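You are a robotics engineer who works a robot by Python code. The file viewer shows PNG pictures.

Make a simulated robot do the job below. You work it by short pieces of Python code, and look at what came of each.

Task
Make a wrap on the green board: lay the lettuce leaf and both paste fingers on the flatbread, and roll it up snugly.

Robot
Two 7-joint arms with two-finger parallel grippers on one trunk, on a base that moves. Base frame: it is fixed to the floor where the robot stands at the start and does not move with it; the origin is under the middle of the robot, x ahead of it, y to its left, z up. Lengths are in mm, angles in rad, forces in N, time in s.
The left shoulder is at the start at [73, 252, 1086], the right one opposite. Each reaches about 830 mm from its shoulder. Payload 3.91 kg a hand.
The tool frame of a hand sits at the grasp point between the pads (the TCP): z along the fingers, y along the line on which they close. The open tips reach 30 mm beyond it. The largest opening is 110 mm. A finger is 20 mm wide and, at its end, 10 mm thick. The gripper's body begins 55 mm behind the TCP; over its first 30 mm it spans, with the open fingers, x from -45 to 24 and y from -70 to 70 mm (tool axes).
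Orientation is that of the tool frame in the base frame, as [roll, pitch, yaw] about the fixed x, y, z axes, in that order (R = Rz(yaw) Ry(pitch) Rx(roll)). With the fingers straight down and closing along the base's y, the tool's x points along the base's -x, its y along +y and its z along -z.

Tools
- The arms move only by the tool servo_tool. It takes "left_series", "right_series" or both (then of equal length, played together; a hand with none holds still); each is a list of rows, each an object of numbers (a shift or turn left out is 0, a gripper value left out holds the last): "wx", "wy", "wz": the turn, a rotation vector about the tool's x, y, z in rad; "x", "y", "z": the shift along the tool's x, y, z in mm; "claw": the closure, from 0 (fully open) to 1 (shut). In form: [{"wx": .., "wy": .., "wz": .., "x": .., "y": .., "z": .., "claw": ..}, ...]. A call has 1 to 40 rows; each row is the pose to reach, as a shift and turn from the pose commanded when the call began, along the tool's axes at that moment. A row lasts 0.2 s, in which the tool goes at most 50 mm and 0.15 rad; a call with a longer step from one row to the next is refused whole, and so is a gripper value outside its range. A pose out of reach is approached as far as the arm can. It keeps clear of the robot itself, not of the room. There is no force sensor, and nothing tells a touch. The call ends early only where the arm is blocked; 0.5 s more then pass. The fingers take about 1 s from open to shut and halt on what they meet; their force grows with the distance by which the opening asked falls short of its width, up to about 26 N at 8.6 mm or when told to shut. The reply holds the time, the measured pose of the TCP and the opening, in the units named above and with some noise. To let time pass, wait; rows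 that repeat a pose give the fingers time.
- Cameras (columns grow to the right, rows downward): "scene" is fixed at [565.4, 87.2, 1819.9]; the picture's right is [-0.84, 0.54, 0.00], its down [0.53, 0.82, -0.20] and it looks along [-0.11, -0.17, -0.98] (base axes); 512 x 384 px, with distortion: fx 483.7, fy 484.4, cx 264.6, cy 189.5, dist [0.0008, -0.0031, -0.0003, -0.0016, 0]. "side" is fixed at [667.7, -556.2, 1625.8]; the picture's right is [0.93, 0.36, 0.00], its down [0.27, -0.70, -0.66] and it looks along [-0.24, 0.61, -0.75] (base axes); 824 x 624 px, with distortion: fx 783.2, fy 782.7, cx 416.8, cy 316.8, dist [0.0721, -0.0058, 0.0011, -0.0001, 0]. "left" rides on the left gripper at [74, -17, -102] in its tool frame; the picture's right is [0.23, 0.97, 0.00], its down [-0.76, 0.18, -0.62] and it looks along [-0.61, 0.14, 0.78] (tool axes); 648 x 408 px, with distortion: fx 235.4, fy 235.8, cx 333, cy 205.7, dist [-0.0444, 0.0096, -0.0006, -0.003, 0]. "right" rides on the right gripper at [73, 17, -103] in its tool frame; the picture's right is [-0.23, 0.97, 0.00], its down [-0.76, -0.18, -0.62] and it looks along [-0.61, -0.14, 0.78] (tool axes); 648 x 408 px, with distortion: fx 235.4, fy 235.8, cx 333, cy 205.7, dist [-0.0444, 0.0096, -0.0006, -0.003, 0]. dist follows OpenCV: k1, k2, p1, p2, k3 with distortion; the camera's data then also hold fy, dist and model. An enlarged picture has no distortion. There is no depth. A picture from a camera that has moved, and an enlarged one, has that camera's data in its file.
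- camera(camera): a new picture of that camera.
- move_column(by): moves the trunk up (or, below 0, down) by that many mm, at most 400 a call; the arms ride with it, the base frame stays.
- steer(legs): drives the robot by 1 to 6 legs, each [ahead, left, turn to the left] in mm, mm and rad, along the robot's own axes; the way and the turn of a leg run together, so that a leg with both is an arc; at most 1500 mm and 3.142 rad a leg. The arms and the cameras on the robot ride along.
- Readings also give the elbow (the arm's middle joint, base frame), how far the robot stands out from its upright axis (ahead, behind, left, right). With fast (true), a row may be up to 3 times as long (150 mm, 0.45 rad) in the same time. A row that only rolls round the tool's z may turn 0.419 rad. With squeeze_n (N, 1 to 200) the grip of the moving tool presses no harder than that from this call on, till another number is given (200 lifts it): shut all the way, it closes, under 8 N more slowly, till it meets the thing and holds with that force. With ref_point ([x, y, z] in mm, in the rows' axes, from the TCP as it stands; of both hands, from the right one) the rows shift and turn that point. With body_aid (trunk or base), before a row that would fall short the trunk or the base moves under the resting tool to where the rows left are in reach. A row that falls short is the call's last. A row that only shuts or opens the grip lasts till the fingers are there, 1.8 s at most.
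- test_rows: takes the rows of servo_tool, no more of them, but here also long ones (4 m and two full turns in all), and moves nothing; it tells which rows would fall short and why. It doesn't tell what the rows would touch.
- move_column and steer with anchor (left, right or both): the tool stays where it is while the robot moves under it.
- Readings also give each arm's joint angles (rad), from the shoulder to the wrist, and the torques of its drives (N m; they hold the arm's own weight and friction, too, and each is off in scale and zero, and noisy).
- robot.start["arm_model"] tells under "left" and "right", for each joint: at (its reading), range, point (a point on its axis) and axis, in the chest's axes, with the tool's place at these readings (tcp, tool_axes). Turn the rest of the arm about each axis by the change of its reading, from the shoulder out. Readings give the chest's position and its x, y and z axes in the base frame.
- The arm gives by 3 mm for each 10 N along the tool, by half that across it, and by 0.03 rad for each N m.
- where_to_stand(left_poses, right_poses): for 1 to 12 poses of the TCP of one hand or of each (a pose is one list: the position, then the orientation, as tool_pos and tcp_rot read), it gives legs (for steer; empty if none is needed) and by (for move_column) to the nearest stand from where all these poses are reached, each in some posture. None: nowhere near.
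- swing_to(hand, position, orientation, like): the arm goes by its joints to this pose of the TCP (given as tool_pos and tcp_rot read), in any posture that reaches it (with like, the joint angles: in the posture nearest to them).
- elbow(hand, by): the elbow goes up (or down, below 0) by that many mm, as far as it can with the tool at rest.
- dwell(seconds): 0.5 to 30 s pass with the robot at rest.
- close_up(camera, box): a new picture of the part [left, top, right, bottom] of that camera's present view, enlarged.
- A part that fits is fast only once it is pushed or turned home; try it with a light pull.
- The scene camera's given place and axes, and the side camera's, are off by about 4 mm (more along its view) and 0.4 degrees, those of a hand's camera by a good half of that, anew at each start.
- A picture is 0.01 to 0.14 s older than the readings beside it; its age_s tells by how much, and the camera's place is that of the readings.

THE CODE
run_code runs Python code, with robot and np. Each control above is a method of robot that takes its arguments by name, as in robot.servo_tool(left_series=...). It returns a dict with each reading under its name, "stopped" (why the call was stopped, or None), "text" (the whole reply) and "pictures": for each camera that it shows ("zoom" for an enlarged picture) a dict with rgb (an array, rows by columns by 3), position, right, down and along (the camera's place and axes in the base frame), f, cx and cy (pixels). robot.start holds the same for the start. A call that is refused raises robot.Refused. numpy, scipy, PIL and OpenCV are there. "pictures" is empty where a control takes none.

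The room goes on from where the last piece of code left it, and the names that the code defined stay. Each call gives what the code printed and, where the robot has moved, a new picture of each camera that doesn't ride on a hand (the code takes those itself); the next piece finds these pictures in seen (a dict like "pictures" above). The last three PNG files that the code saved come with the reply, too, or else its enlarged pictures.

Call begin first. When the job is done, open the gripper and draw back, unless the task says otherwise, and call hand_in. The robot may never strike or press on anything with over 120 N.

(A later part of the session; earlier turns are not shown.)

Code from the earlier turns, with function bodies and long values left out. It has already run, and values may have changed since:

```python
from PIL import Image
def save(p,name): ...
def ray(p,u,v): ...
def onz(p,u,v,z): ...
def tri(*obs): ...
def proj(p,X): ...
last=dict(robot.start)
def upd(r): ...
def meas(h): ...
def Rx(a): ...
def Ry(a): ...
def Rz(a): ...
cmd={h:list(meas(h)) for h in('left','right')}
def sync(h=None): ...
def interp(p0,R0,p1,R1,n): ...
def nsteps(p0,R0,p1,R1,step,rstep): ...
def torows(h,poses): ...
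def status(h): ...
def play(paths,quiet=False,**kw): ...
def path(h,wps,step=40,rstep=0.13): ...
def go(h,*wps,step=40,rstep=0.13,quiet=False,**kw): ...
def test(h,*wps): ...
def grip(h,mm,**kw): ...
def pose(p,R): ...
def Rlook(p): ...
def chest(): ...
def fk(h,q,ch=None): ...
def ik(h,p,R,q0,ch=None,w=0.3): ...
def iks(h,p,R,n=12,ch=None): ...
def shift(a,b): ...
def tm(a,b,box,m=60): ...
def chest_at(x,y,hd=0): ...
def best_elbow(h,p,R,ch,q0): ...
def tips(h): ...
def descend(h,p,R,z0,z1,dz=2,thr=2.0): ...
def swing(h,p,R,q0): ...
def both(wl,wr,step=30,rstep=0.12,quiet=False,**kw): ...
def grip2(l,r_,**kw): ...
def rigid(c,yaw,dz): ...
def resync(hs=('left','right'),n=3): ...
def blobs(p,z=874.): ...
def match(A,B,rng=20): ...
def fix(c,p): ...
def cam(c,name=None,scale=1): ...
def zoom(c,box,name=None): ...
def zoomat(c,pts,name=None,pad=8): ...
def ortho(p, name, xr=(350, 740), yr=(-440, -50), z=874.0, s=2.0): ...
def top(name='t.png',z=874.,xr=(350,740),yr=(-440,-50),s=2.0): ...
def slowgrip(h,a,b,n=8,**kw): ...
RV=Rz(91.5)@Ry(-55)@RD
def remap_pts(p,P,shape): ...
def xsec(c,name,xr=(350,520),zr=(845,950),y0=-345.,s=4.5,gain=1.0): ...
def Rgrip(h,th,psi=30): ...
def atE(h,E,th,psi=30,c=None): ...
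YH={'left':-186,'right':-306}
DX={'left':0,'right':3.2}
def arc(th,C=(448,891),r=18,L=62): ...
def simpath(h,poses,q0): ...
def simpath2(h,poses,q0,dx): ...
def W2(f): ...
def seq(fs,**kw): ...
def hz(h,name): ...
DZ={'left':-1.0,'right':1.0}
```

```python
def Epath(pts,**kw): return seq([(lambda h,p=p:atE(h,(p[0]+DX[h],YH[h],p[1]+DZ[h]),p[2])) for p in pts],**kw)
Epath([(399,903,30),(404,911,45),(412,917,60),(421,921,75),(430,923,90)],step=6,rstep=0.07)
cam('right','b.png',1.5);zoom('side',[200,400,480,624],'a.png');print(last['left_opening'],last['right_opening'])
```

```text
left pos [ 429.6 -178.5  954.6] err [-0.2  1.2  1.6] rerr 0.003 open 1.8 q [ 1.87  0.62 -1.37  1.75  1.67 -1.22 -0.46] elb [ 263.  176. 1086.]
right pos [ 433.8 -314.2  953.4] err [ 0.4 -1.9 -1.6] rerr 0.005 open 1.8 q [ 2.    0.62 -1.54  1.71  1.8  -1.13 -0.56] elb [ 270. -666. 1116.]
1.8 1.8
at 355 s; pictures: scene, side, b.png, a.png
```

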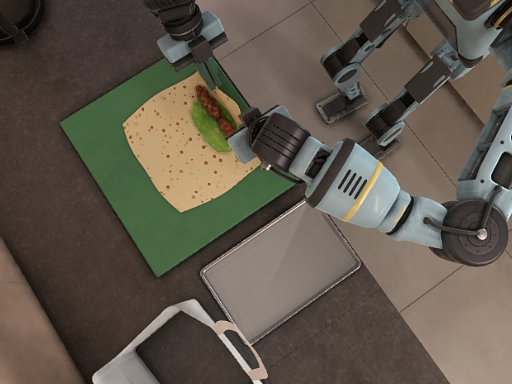

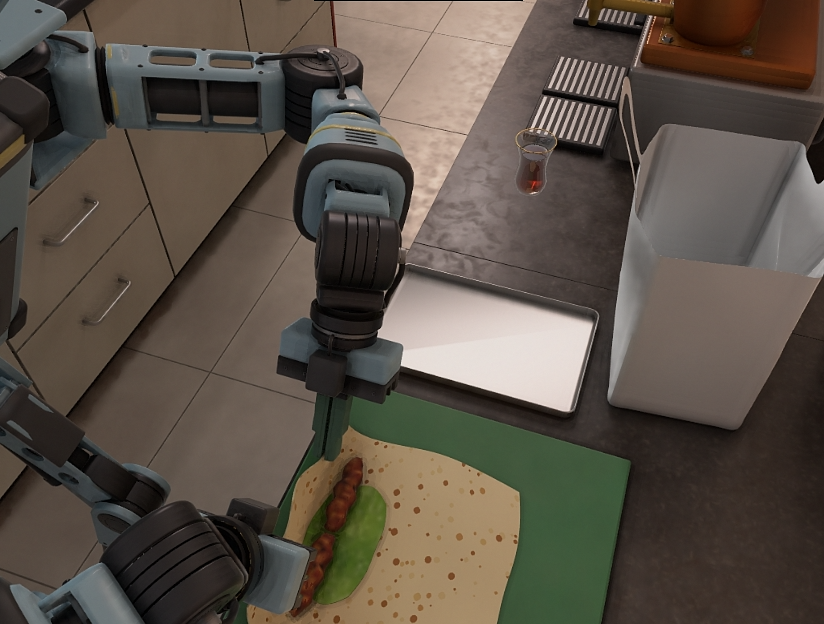

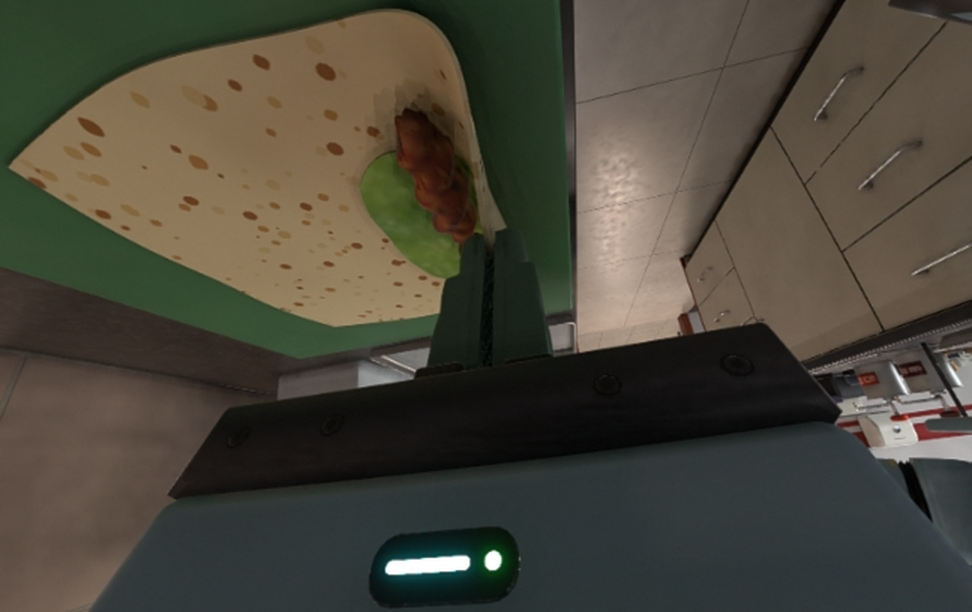

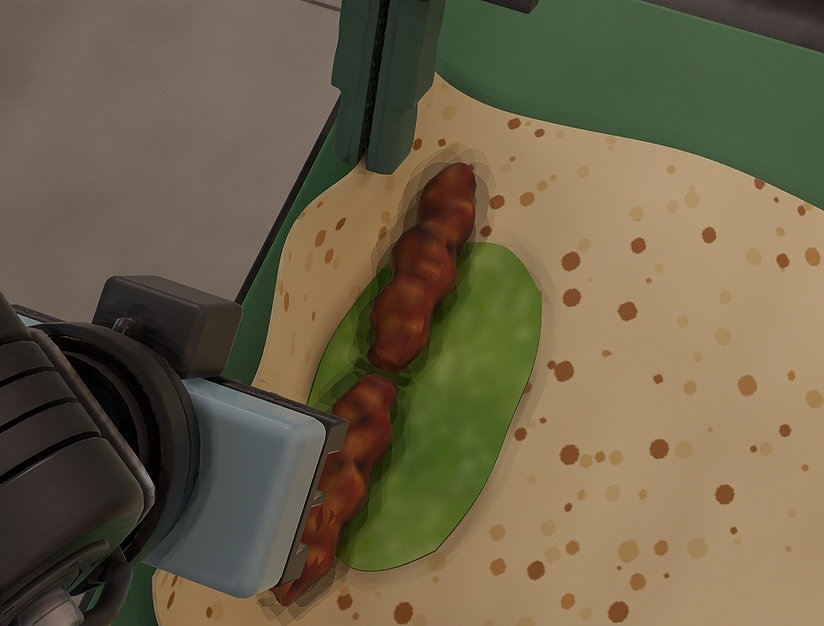

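```python
YH={'left':-185,'right':-306}
test('right',atE('right',(490+3,YH['right'],908),122)[:2])
Epath([(444,922,105),(456,918,116),(468,914,122)],step=5,rstep=0.06)
def hv(h,name,box=(180,0,480,220),gain=1.3):
    p=zoom(h,box);im=np.rot90(p['rgb'],2);Image.fromarray(np.ascontiguousarray(np.clip(im*gain,0,255).astype(np.uint8))).save(name);return p
hv('right','b.png');hv('left','a.png');zoom('side',[200,400,480,624],'c.png');print(last['left_opening'],last['right_opening'])
```

```text
every row is in reach
left pos [ 483.4 -177.1  942.8] err [-0.8  1.1  3.5] rerr 0.007 open 1.8 q [ 1.87  0.3  -1.34  0.96  2.07 -1.65 -0.71] elb [ 302.   81. 1076.]
right pos [ 488.9 -312.3  940.7] err [ 1.1 -0.4 -0.6] rerr 0.004 open 1.8 q [ 1.94  0.26 -1.51  0.85  2.21 -1.66 -0.83] elb [ 308. -551. 1097.]
1.8 1.8
at 359 s; pictures: scene, side, b.png, a.png, c.png
```

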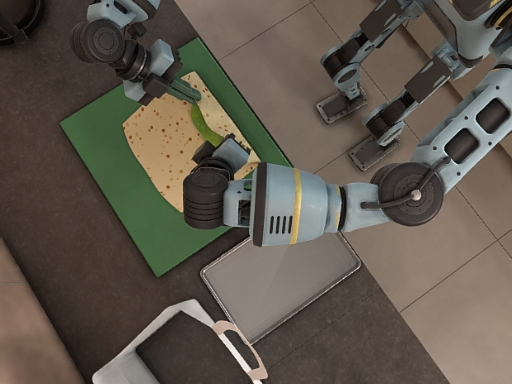

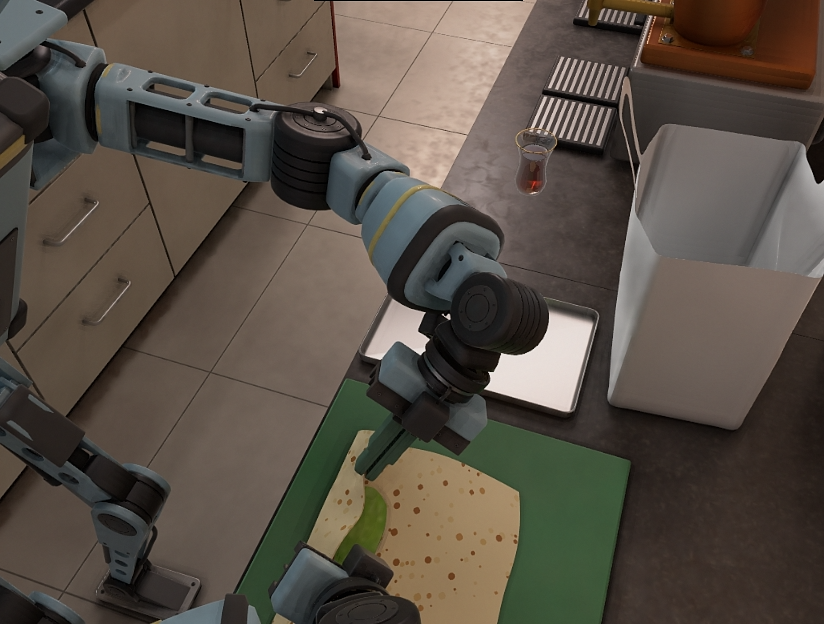

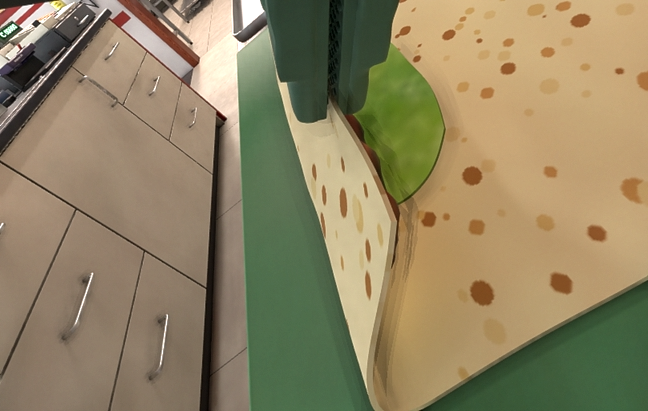

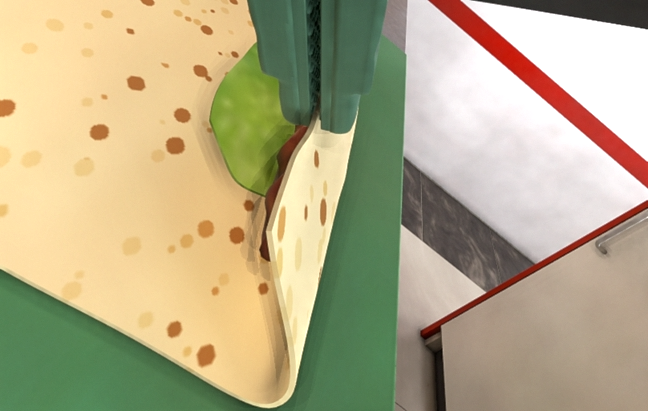

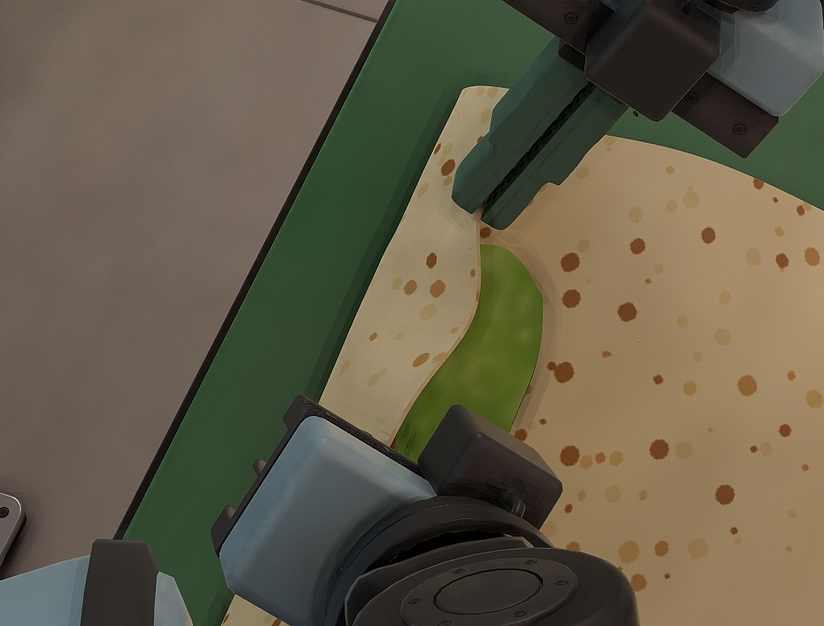

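```python
Epath([(478,908,122),(487,899,122)],step=3,rstep=0.06)
hv('right','b.png');hv('left','a.png');zoom('side',[200,400,480,624],'c.png');print(last['left_opening'],last['right_opening'])
```

```text
left pos [ 503.9 -176.5  926.3] err [0.7 1.7 2. ] rerr 0.007 open 1.8 q [ 1.86  0.21 -1.35  0.76  2.04 -1.69 -0.82] elb [ 308.   50. 1077.]
right pos [ 508.2 -313.9  926.9] err [ 1.4 -2.   0.6] rerr 0.003 open 1.8 q [ 1.93  0.15 -1.51  0.62  2.18 -1.72 -0.95] elb [ 310. -516. 1091.]
1.8 1.8
at 361 s; pictures: scene, side, b.png, a.png, c.png
```

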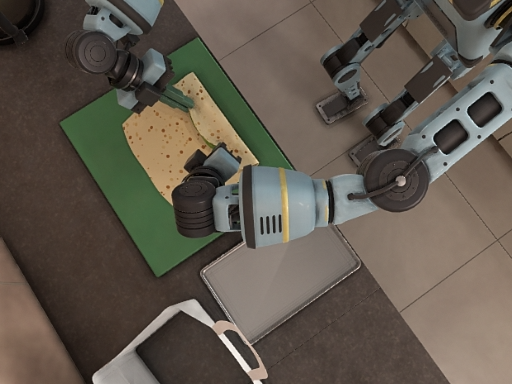

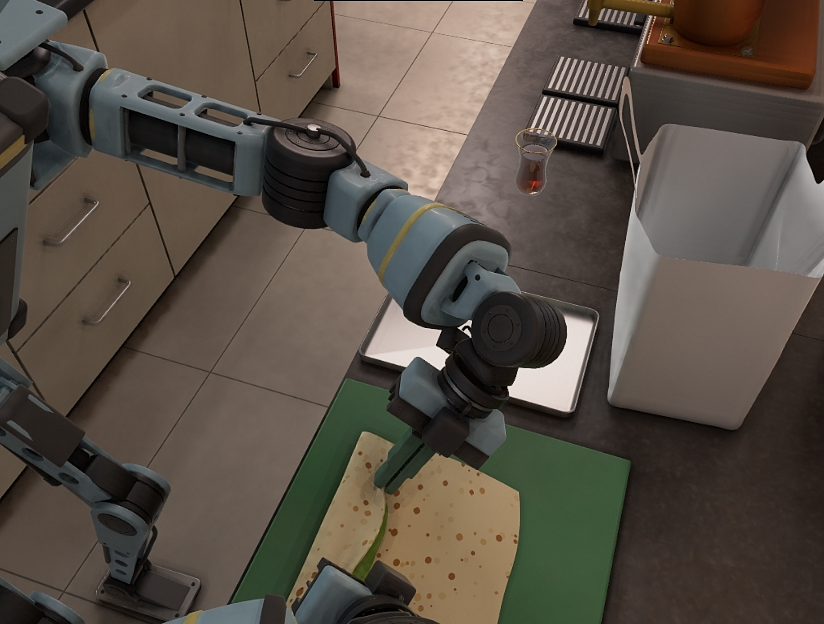

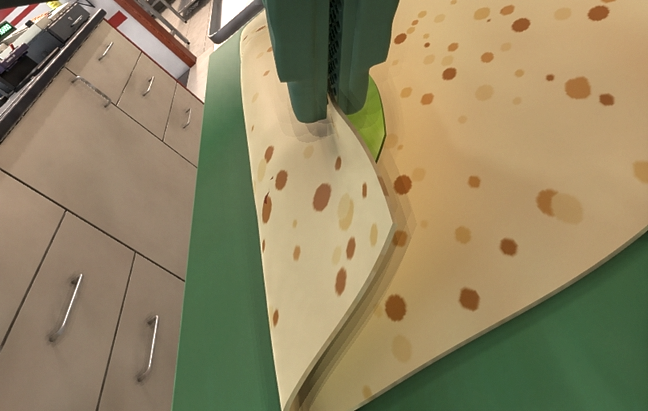

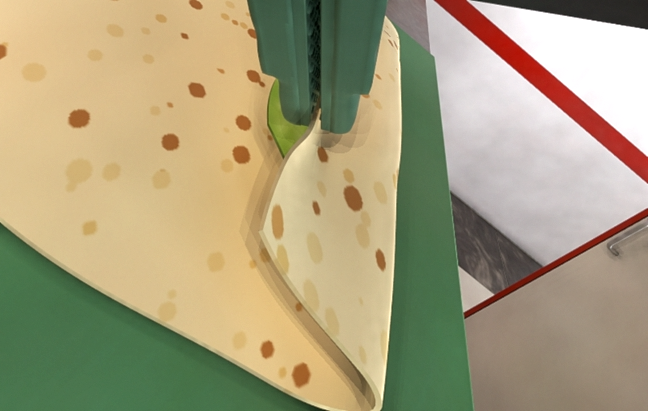

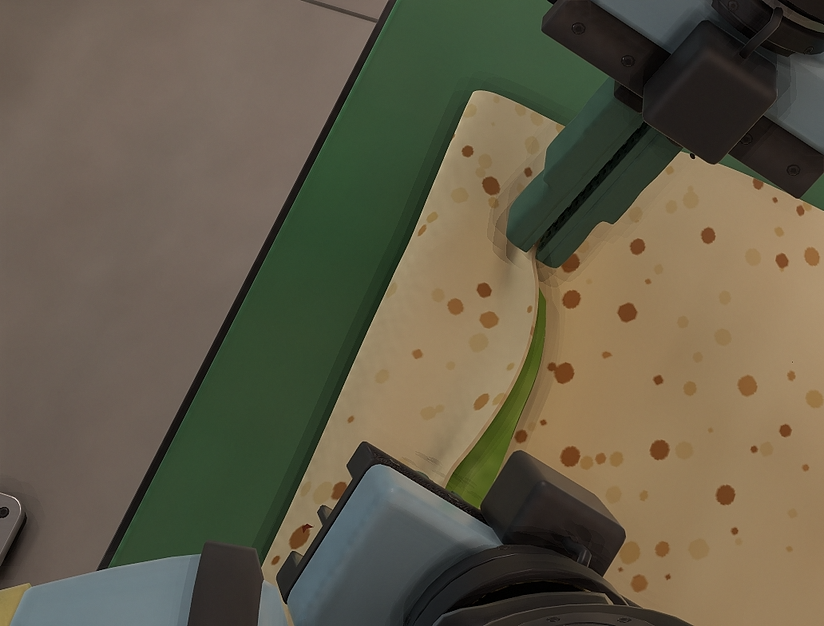

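```python
grip('right',14)
p,R=cmd['right']
go('right',(p-R[:,2]*22+[0,0,-2],R),step=5,quiet=True)
hv('right','b.png')
go('right',(p-R[:,2]*22+[-10,-40,40],Rgrip('right',100,35)),((470,-425,950),RV,0),((470,-425,910),RV),step=20)
xsec('right','a.png',xr=(400,540),zr=(860,945),y0=-355,s=5.5);zoom('side',[200,400,480,624],'c.png');
```

```text
right opening 14.1 None
right pos [ 468.9 -427.   909.8] err [-1.1 -2.  -0.2] rerr 0.005 open 110.2 q [ 1.67  0.87 -1.33  1.49  2.24 -1.06 -1.28] elb [ 205. -731. 1048.]
at 366 s; pictures: scene, side, b.png, a.png, c.png
```

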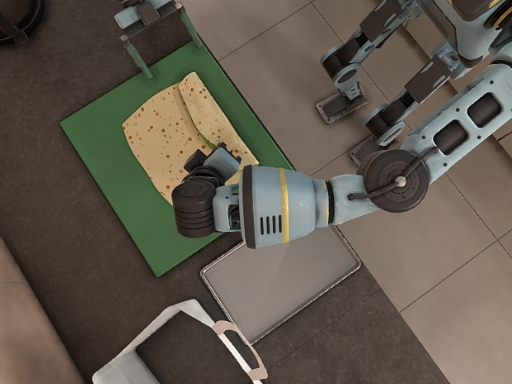

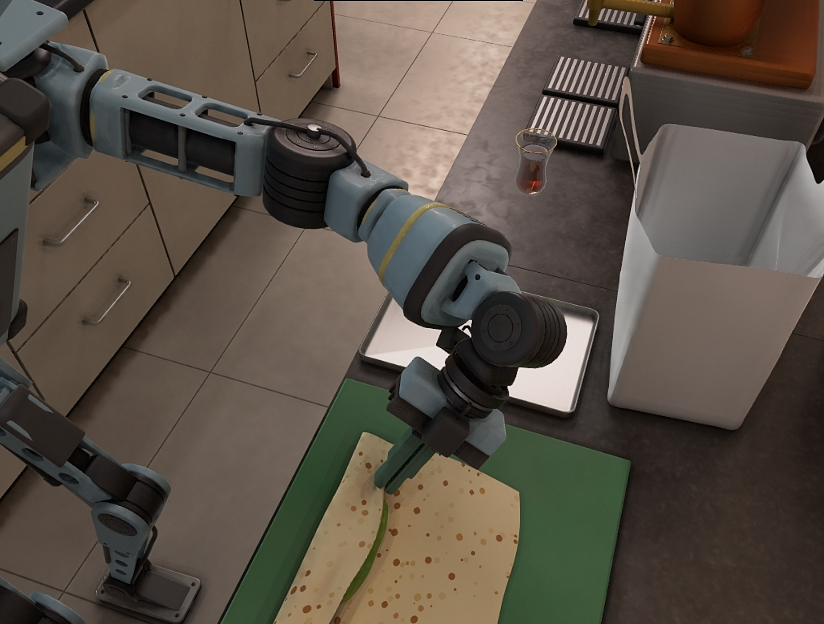

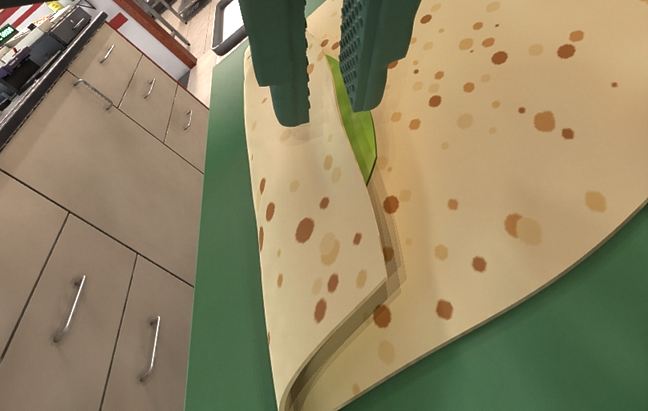

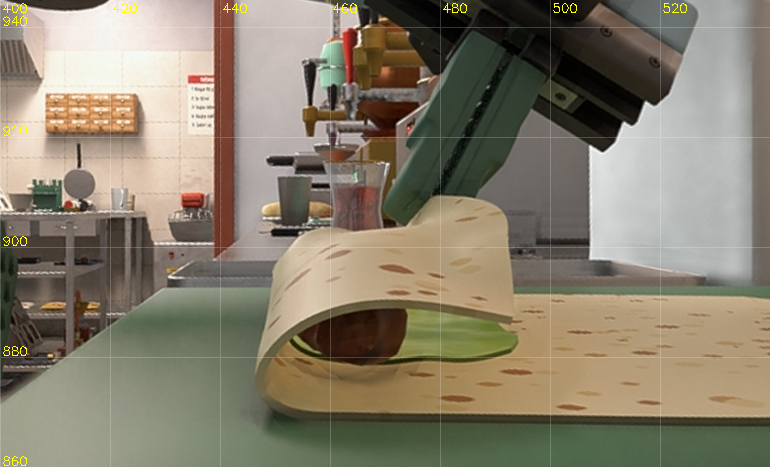

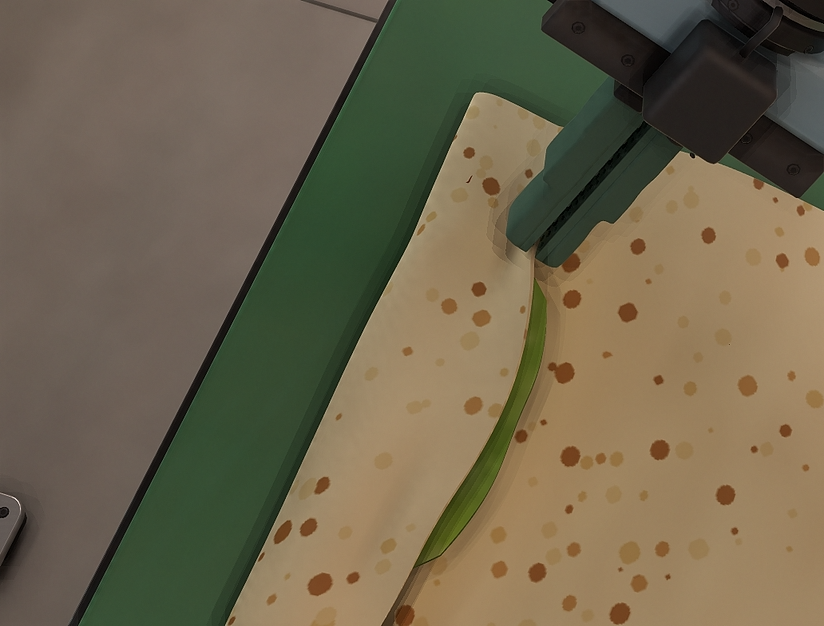

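```python
grip('left',14)
p,R=cmd['left']
go('left',(p-R[:,2]*22+[0,0,-2],R),step=5,quiet=True)
go('left',(p-R[:,2]*22+[-10,40,40],Rgrip('left',100,35)),((470,-30,980),Rgrip('left',90,40)),step=20)
xsec('right','a.png',xr=(400,540),zr=(860,945),y0=-355,s=5.5);top('b.png',xr=(390,680),yr=(-400,-90),z=885,s=2.5);
```

```text
left opening 13.8 None
left pos [469.2 -29.3 983.1] err [-0.8  0.7  3.1] rerr 0.008 open 13.8 q [ 1.79  0.9  -1.21  1.58  1.96 -1.3  -0.94] elb [ 206.  248. 1086.]
at 371 s; pictures: scene, side, a.png, b.png
```

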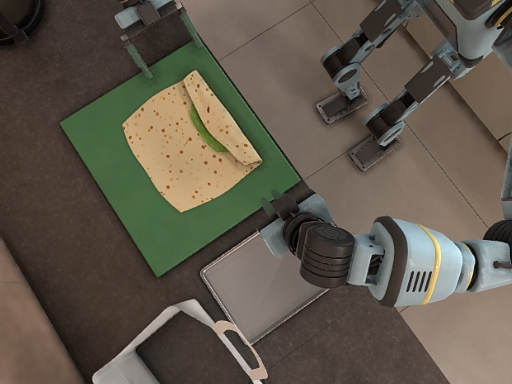

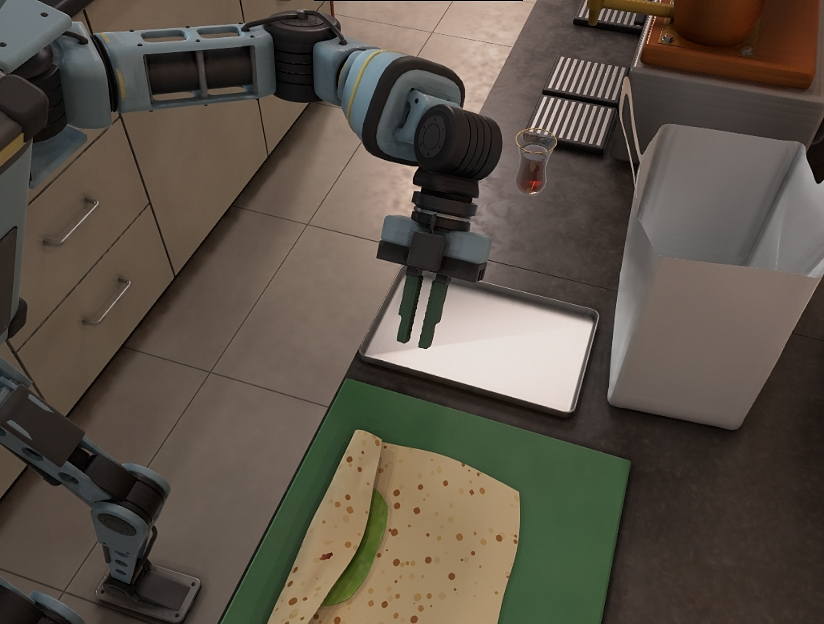

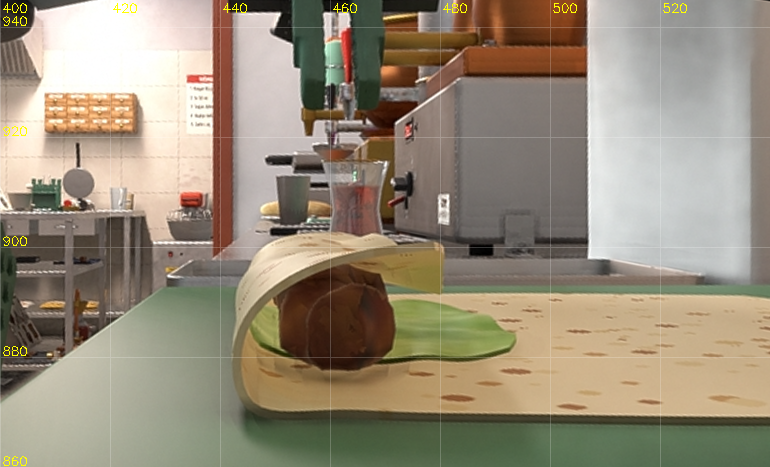

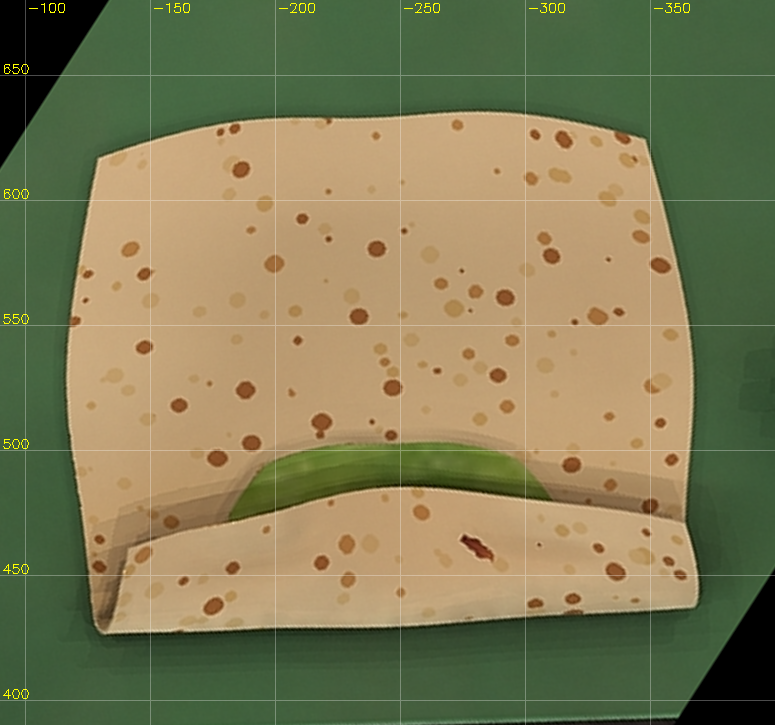

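```python
go('right',((440,-440,990),RV,0.6),quiet=True)
go('left',((440,-50,1000),Rgrip('left',85,40),0.6),quiet=True)
r=upd(robot.steer(legs=[[85,0,0]]));print(r['stopped'],r['robot x, y, heading'],r['chest position']);sync()
YG={'left':-203,'right':-297};PSI=35
def atC(h,cx,cz,th,d=5,back=0,c=None,psi=None,y=None):
    psi=PSI if psi is None else psi
    t=np.radians(th);u=np.array([np.cos(t),0,-np.sin(t)])
    E=np.array([cx,YG[h] if y is None else y,cz])+(d+3.5-back)*u
    return atE(h,E,th,psi,c)
CX={'left':449.5,'right':454.}
seq([lambda h:atC(h,CX[h],887,75,back=45,c=1-45/110)],step=25)
resync()
seq([lambda h:atC(h,CX[h],887,75,back=24)],step=8)
hv('right','b.png',box=(200,0,460,200));hv('left','a.png',box=(200,0,460,200));
```

```text
None [-5.2, -246.3, 0.001] [42.9, -244.3, 1139.3]
left pos [ 432.4 -193.2  952. ] err [0.4 1.  0.5] rerr 0.003 open 45.0 q [ 1.82  0.76 -1.4   2.22  1.27 -1.04 -0.15] elb [ 317.  214. 1072.]
right pos [ 435.8 -308.5  951.1] err [-1.1 -2.3 -0.4] rerr 0.002 open 45.2 q [ 1.96  0.8  -1.56  2.19  1.38 -0.91 -0.25] elb [ 313. -714. 1105.]
left resync [0.4 1.  0.6] 0.003
right resync [-1.2 -2.1 -0.5] 0.001
left pos [ 438.5 -196.   929.7] err [ 1.1 -1.8 -1.5] rerr 0.003 open 45.0 q [ 1.77  0.74 -1.42  2.18  1.22 -1.02 -0.18] elb [ 321.  213. 1062.]
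right pos [ 443.2 -304.1  931.3] err [0.8 2.1 0.1] rerr 0.001 open 45.2 q [ 1.92  0.78 -1.58  2.16  1.33 -0.89 -0.26] elb [ 316. -710. 1094.]
at 380 s; pictures: scene, side, b.png, a.png
```

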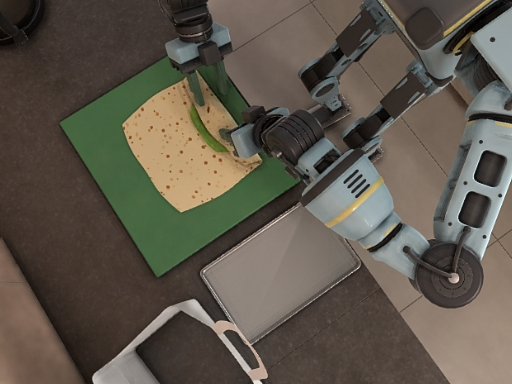

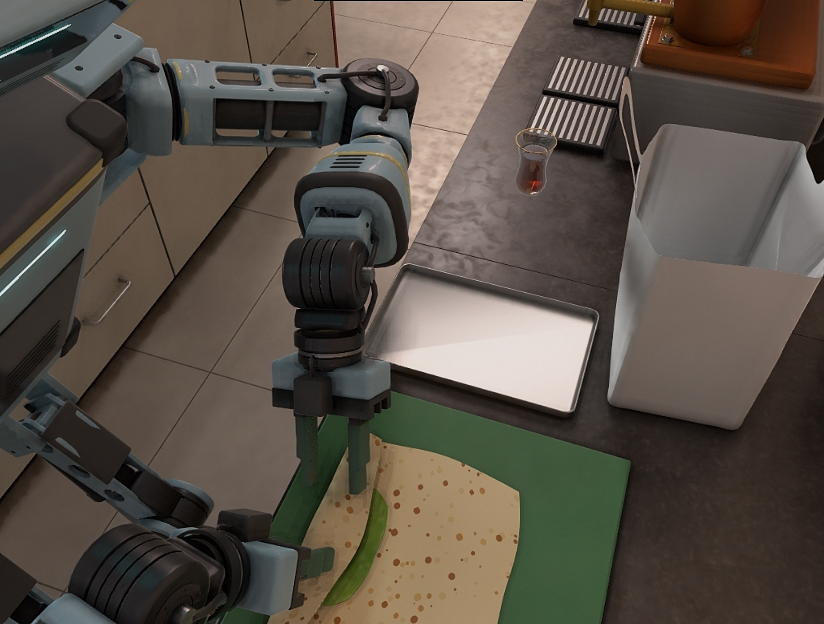

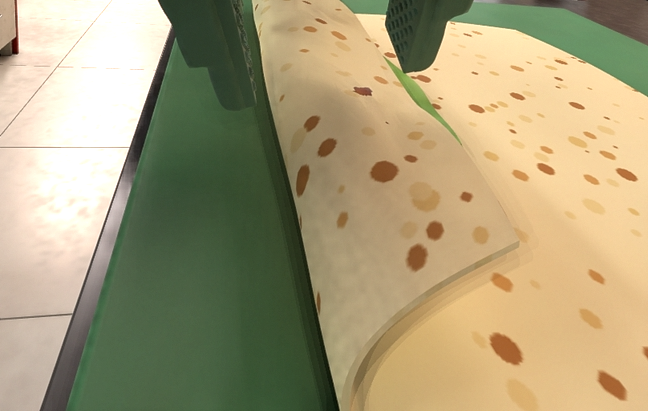

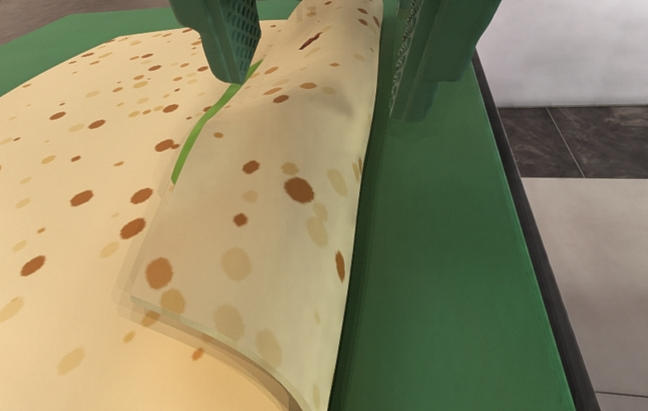

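```python
grip2(41,41,squeeze_n=4)
seq([lambda h:atC(h,CX[h]-0.5,887,75,back=12),lambda h:atC(h,CX[h]-1.5,887,77,back=-1)],step=4)
print(last['left_joint torques'],last['right_joint torques'])
hv('right','b.png',box=(200,0,460,200));hv('left','a.png',box=(200,0,460,200));
```

```text
open 40.9 41.2 None
left pos [ 442.7 -195.3  908.7] err [-0.4 -1.1  1.4] rerr 0.004 open 40.9 q [ 1.73  0.74 -1.43  2.14  1.22 -0.99 -0.21] elb [ 318.  207. 1047.]
right pos [ 448.9 -305.2  907.9] err [0.8 1.  0.6] rerr 0.007 open 41.0 q [ 1.88  0.77 -1.59  2.1   1.34 -0.86 -0.31] elb [ 318. -707. 1079.]
[12.39, 1.23, 5.68, 1.83, 0.07, 0.06, -0.13] [14.05, 1.18, 7.41, 0.82, -0.07, 0.26, -0.18]
at 382 s; pictures: scene, side, b.png, a.png
```

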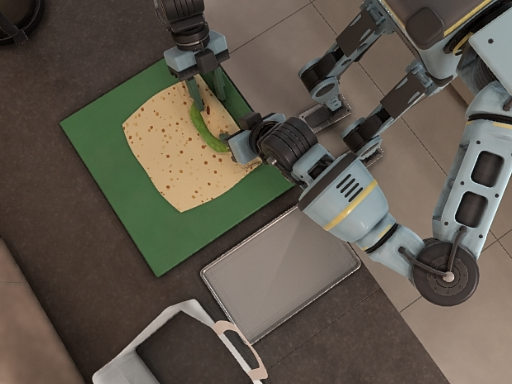

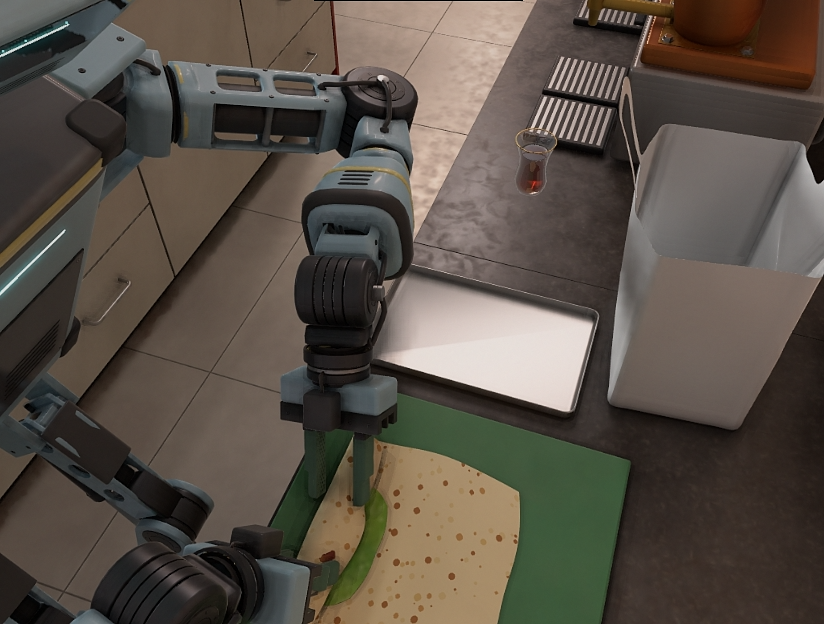

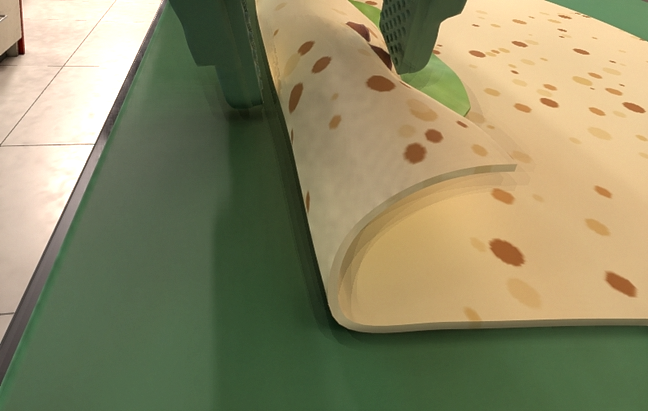

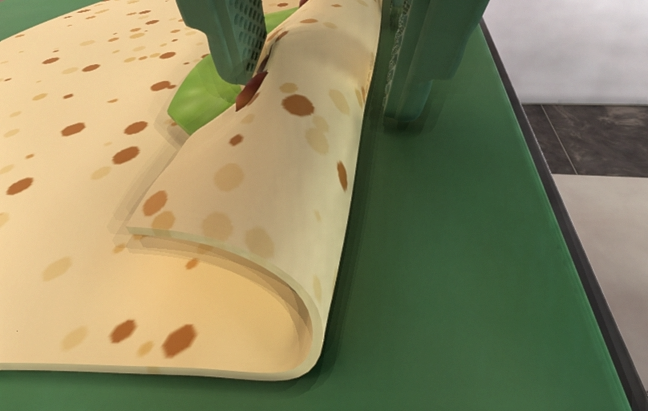

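```python
hv('right','b.png',box=(270,110,380,190));hv('left','a.png',box=(290,110,400,190));zoom('side',[290,470,420,610],'c.png');
```

```text
at 382 s; pictures: b.png, a.png, c.png
```

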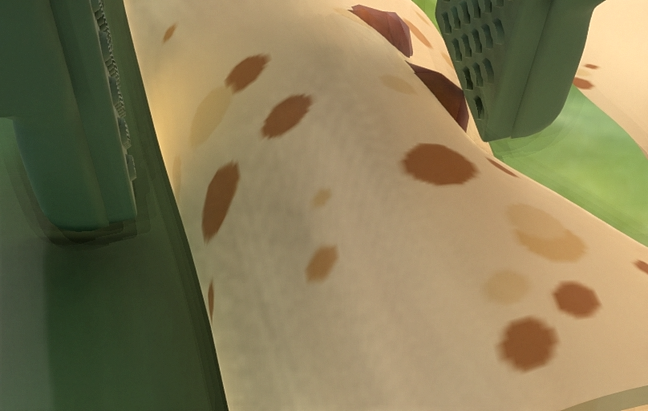

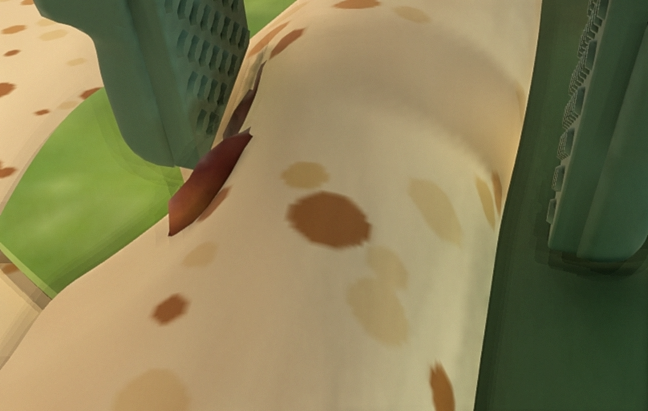

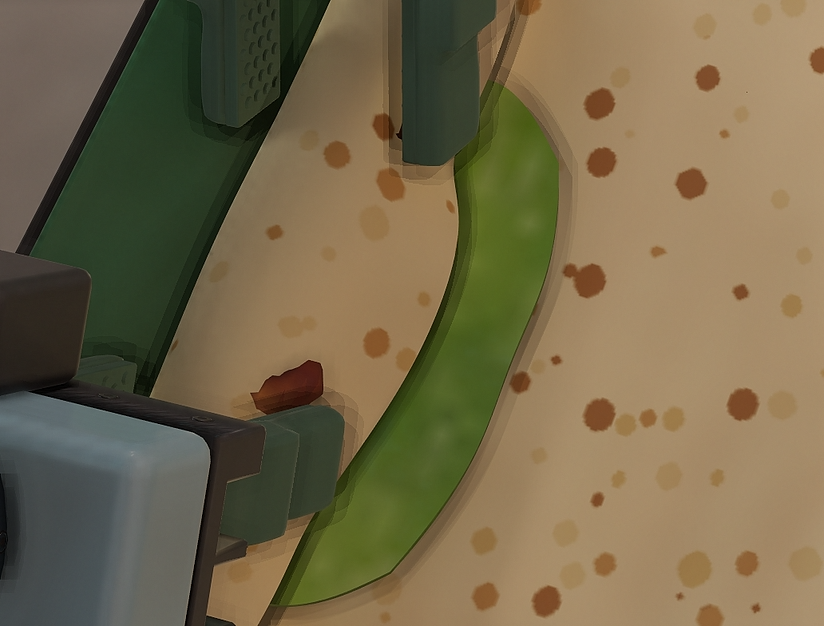

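```python
seq([lambda h:atC(h,CX[h]+1.5,887,84,back=-2.5)],step=2,rstep=0.04)
def slowgrip2(a,b,n=4,**kw):
    rows=[{'claw':float(np.clip(1-w/110,0,1))} for w in np.linspace(a,b,n+1)[1:]]
    r=upd(robot.servo_tool(left_series=rows,right_series=rows,**kw));print('open',r['left_opening'],r['right_opening'],r['stopped'])
slowgrip2(41,24,4,squeeze_n=3)
hv('right','b.png',box=(220,20,440,190));hv('left','a.png',box=(220,20,440,190));zoom('side',[270,430,440,624],'c.png');
```

```text
left pos [ 449.1 -196.4  904.6] err [ 0.4 -2.3 -1.6] rerr 0.004 open 40.9 q [ 1.74  0.71 -1.42  2.05  1.4  -1.02 -0.28] elb [ 320.  200. 1046.]
right pos [ 455.  -306.6  906.2] err [ 1.3 -0.5 -0. ] rerr 0.005 open 41.3 q [ 1.88  0.74 -1.57  2.02  1.53 -0.91 -0.4 ] elb [ 324. -700. 1082.]
open 29.9 30.1 None
at 385 s; pictures: scene, side, b.png, a.png, c.png
```

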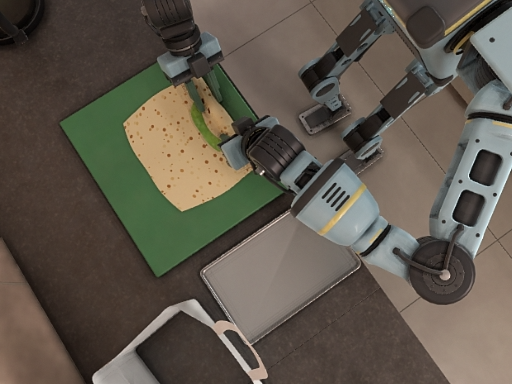

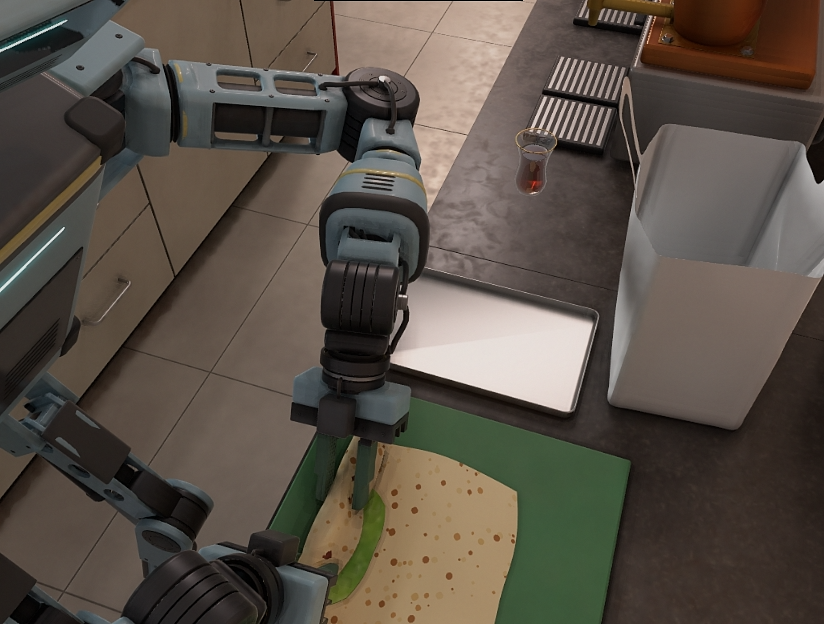

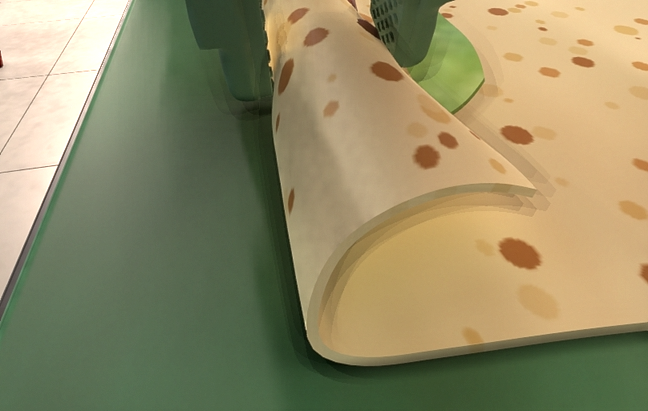

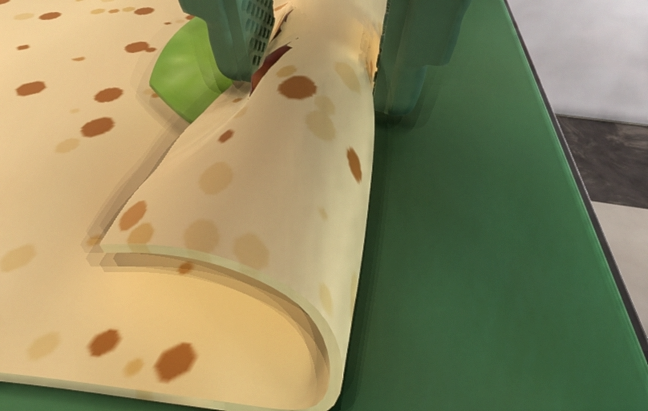

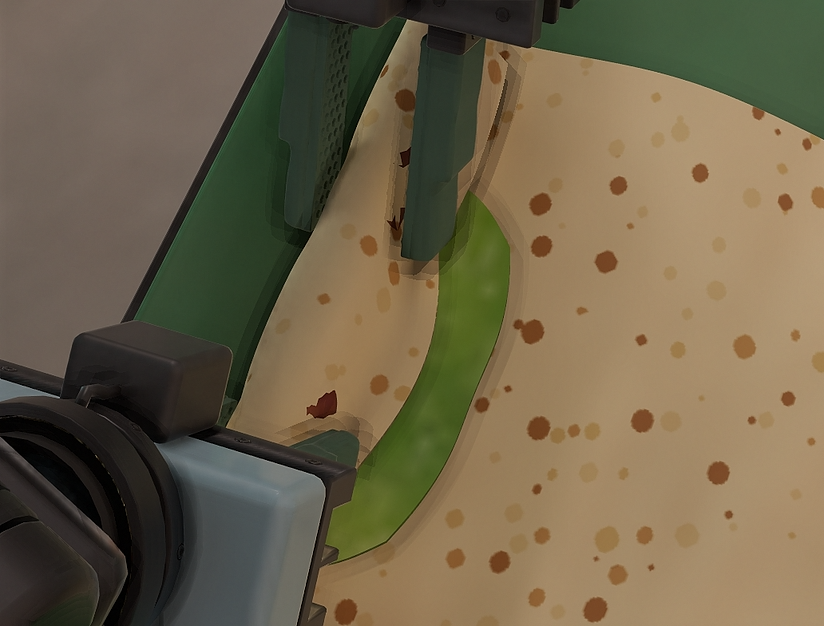

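```python
def turn(pts,d=7.5,**kw): return seq([(lambda h,p=p:atC(h,CX[h]+p[0],887+p[1],p[2],d=d)) for p in pts],**kw)
turn([(8,5,95),(16,9,110),(23,13,125),(28,15,135)],step=4,rstep=0.05)
hv('right','b.png',box=(180,0,460,190));hv('left','a.png',box=(200,0,480,190));zoom('side',[270,410,470,624],'c.png');
```

```text
left pos [ 491.  -194.3  913.8] err [ 0.1 -0.9 -1.9] rerr 0.005 open 30.3 q [ 1.72  0.42 -1.32  1.25  2.2  -1.55 -0.5 ] elb [ 361.  114. 1034.]
right pos [ 495.2 -303.6  916.2] err [-0.7  1.9  0.5] rerr 0.001 open 30.2 q [ 1.82  0.41 -1.48  1.2   2.33 -1.55 -0.61] elb [ 366. -604. 1057.]
at 390 s; pictures: scene, side, b.png, a.png, c.png
```

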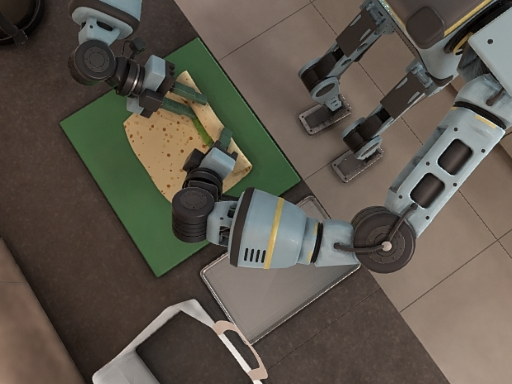

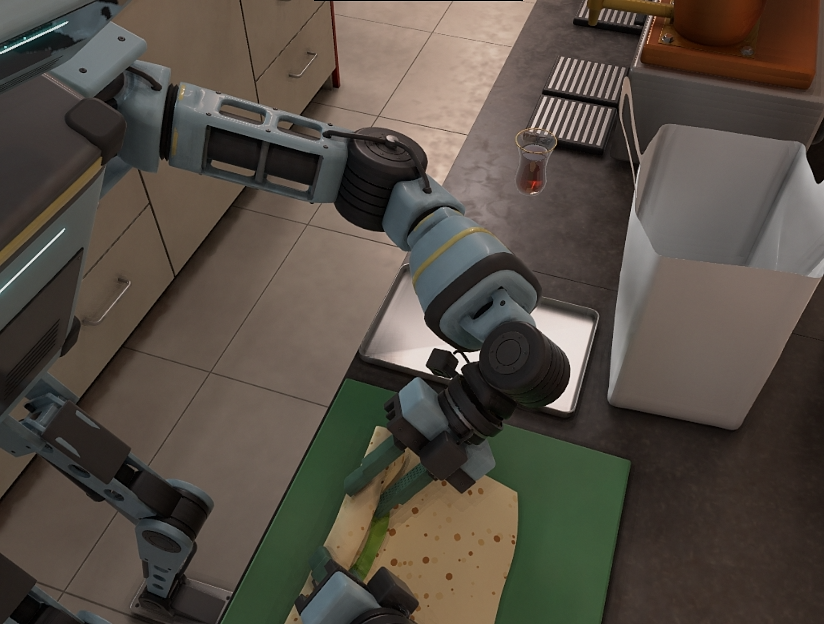

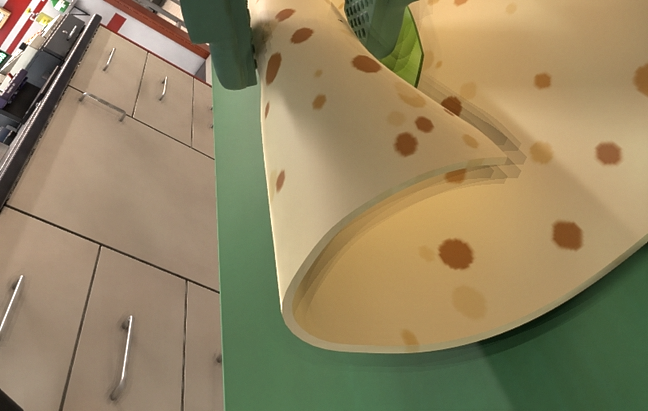

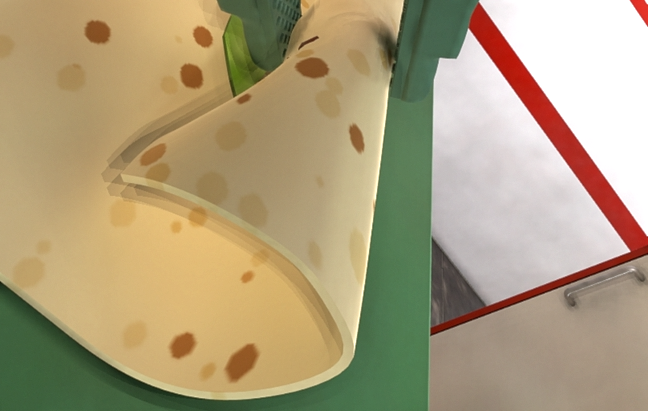

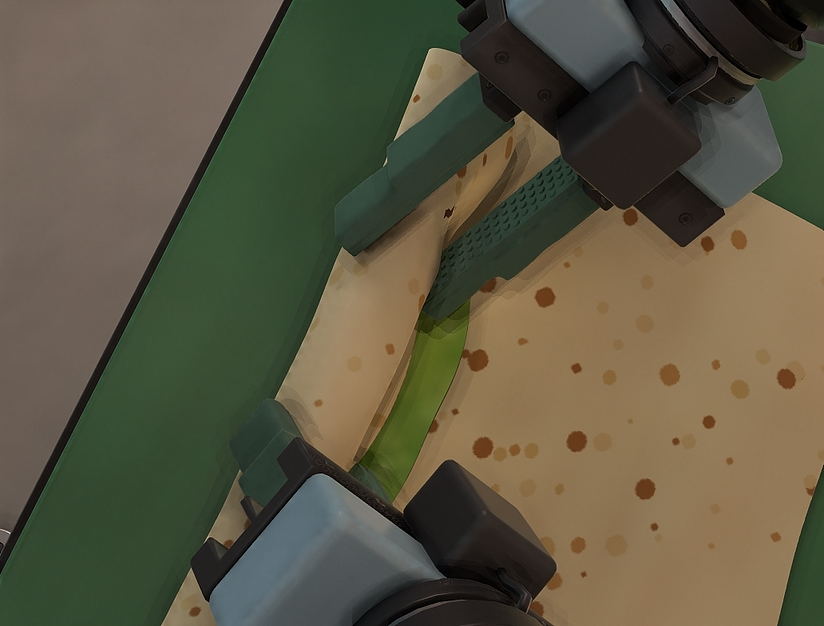

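```python
h='right'
go(h,atC(h,CX[h]+30,887+17.5,135,d=7.5,c=1-41/110),step=1,quiet=True,squeeze_n=3);grip(h,41)
go(h,atC(h,CX[h]+34,887+15,125,d=-2),atC(h,CX[h]+34,887+15,110,d=-30),step=4,rstep=0.05,quiet=True)
go(h,((490,-400,950),Rgrip(h,95,50),0),((490,-430,910),RV),step=20)
xsec('right','a.png',xr=(420,560),zr=(860,945),y0=-355,s=5.5);zoom('side',[270,410,470,624],'c.png');top('b.png',xr=(390,680),yr=(-400,-90),z=885,s=2.5);
```

```text
right opening 41.4 None
right pos [ 489.7 -428.8  910.7] err [-0.3  1.2  0.7] rerr 0.003 open 109.7 q [ 1.58  1.02 -1.29  1.76  2.18 -0.97 -1.19] elb [ 245. -765. 1050.]
at 396 s; pictures: scene, side, a.png, c.png, b.png
```

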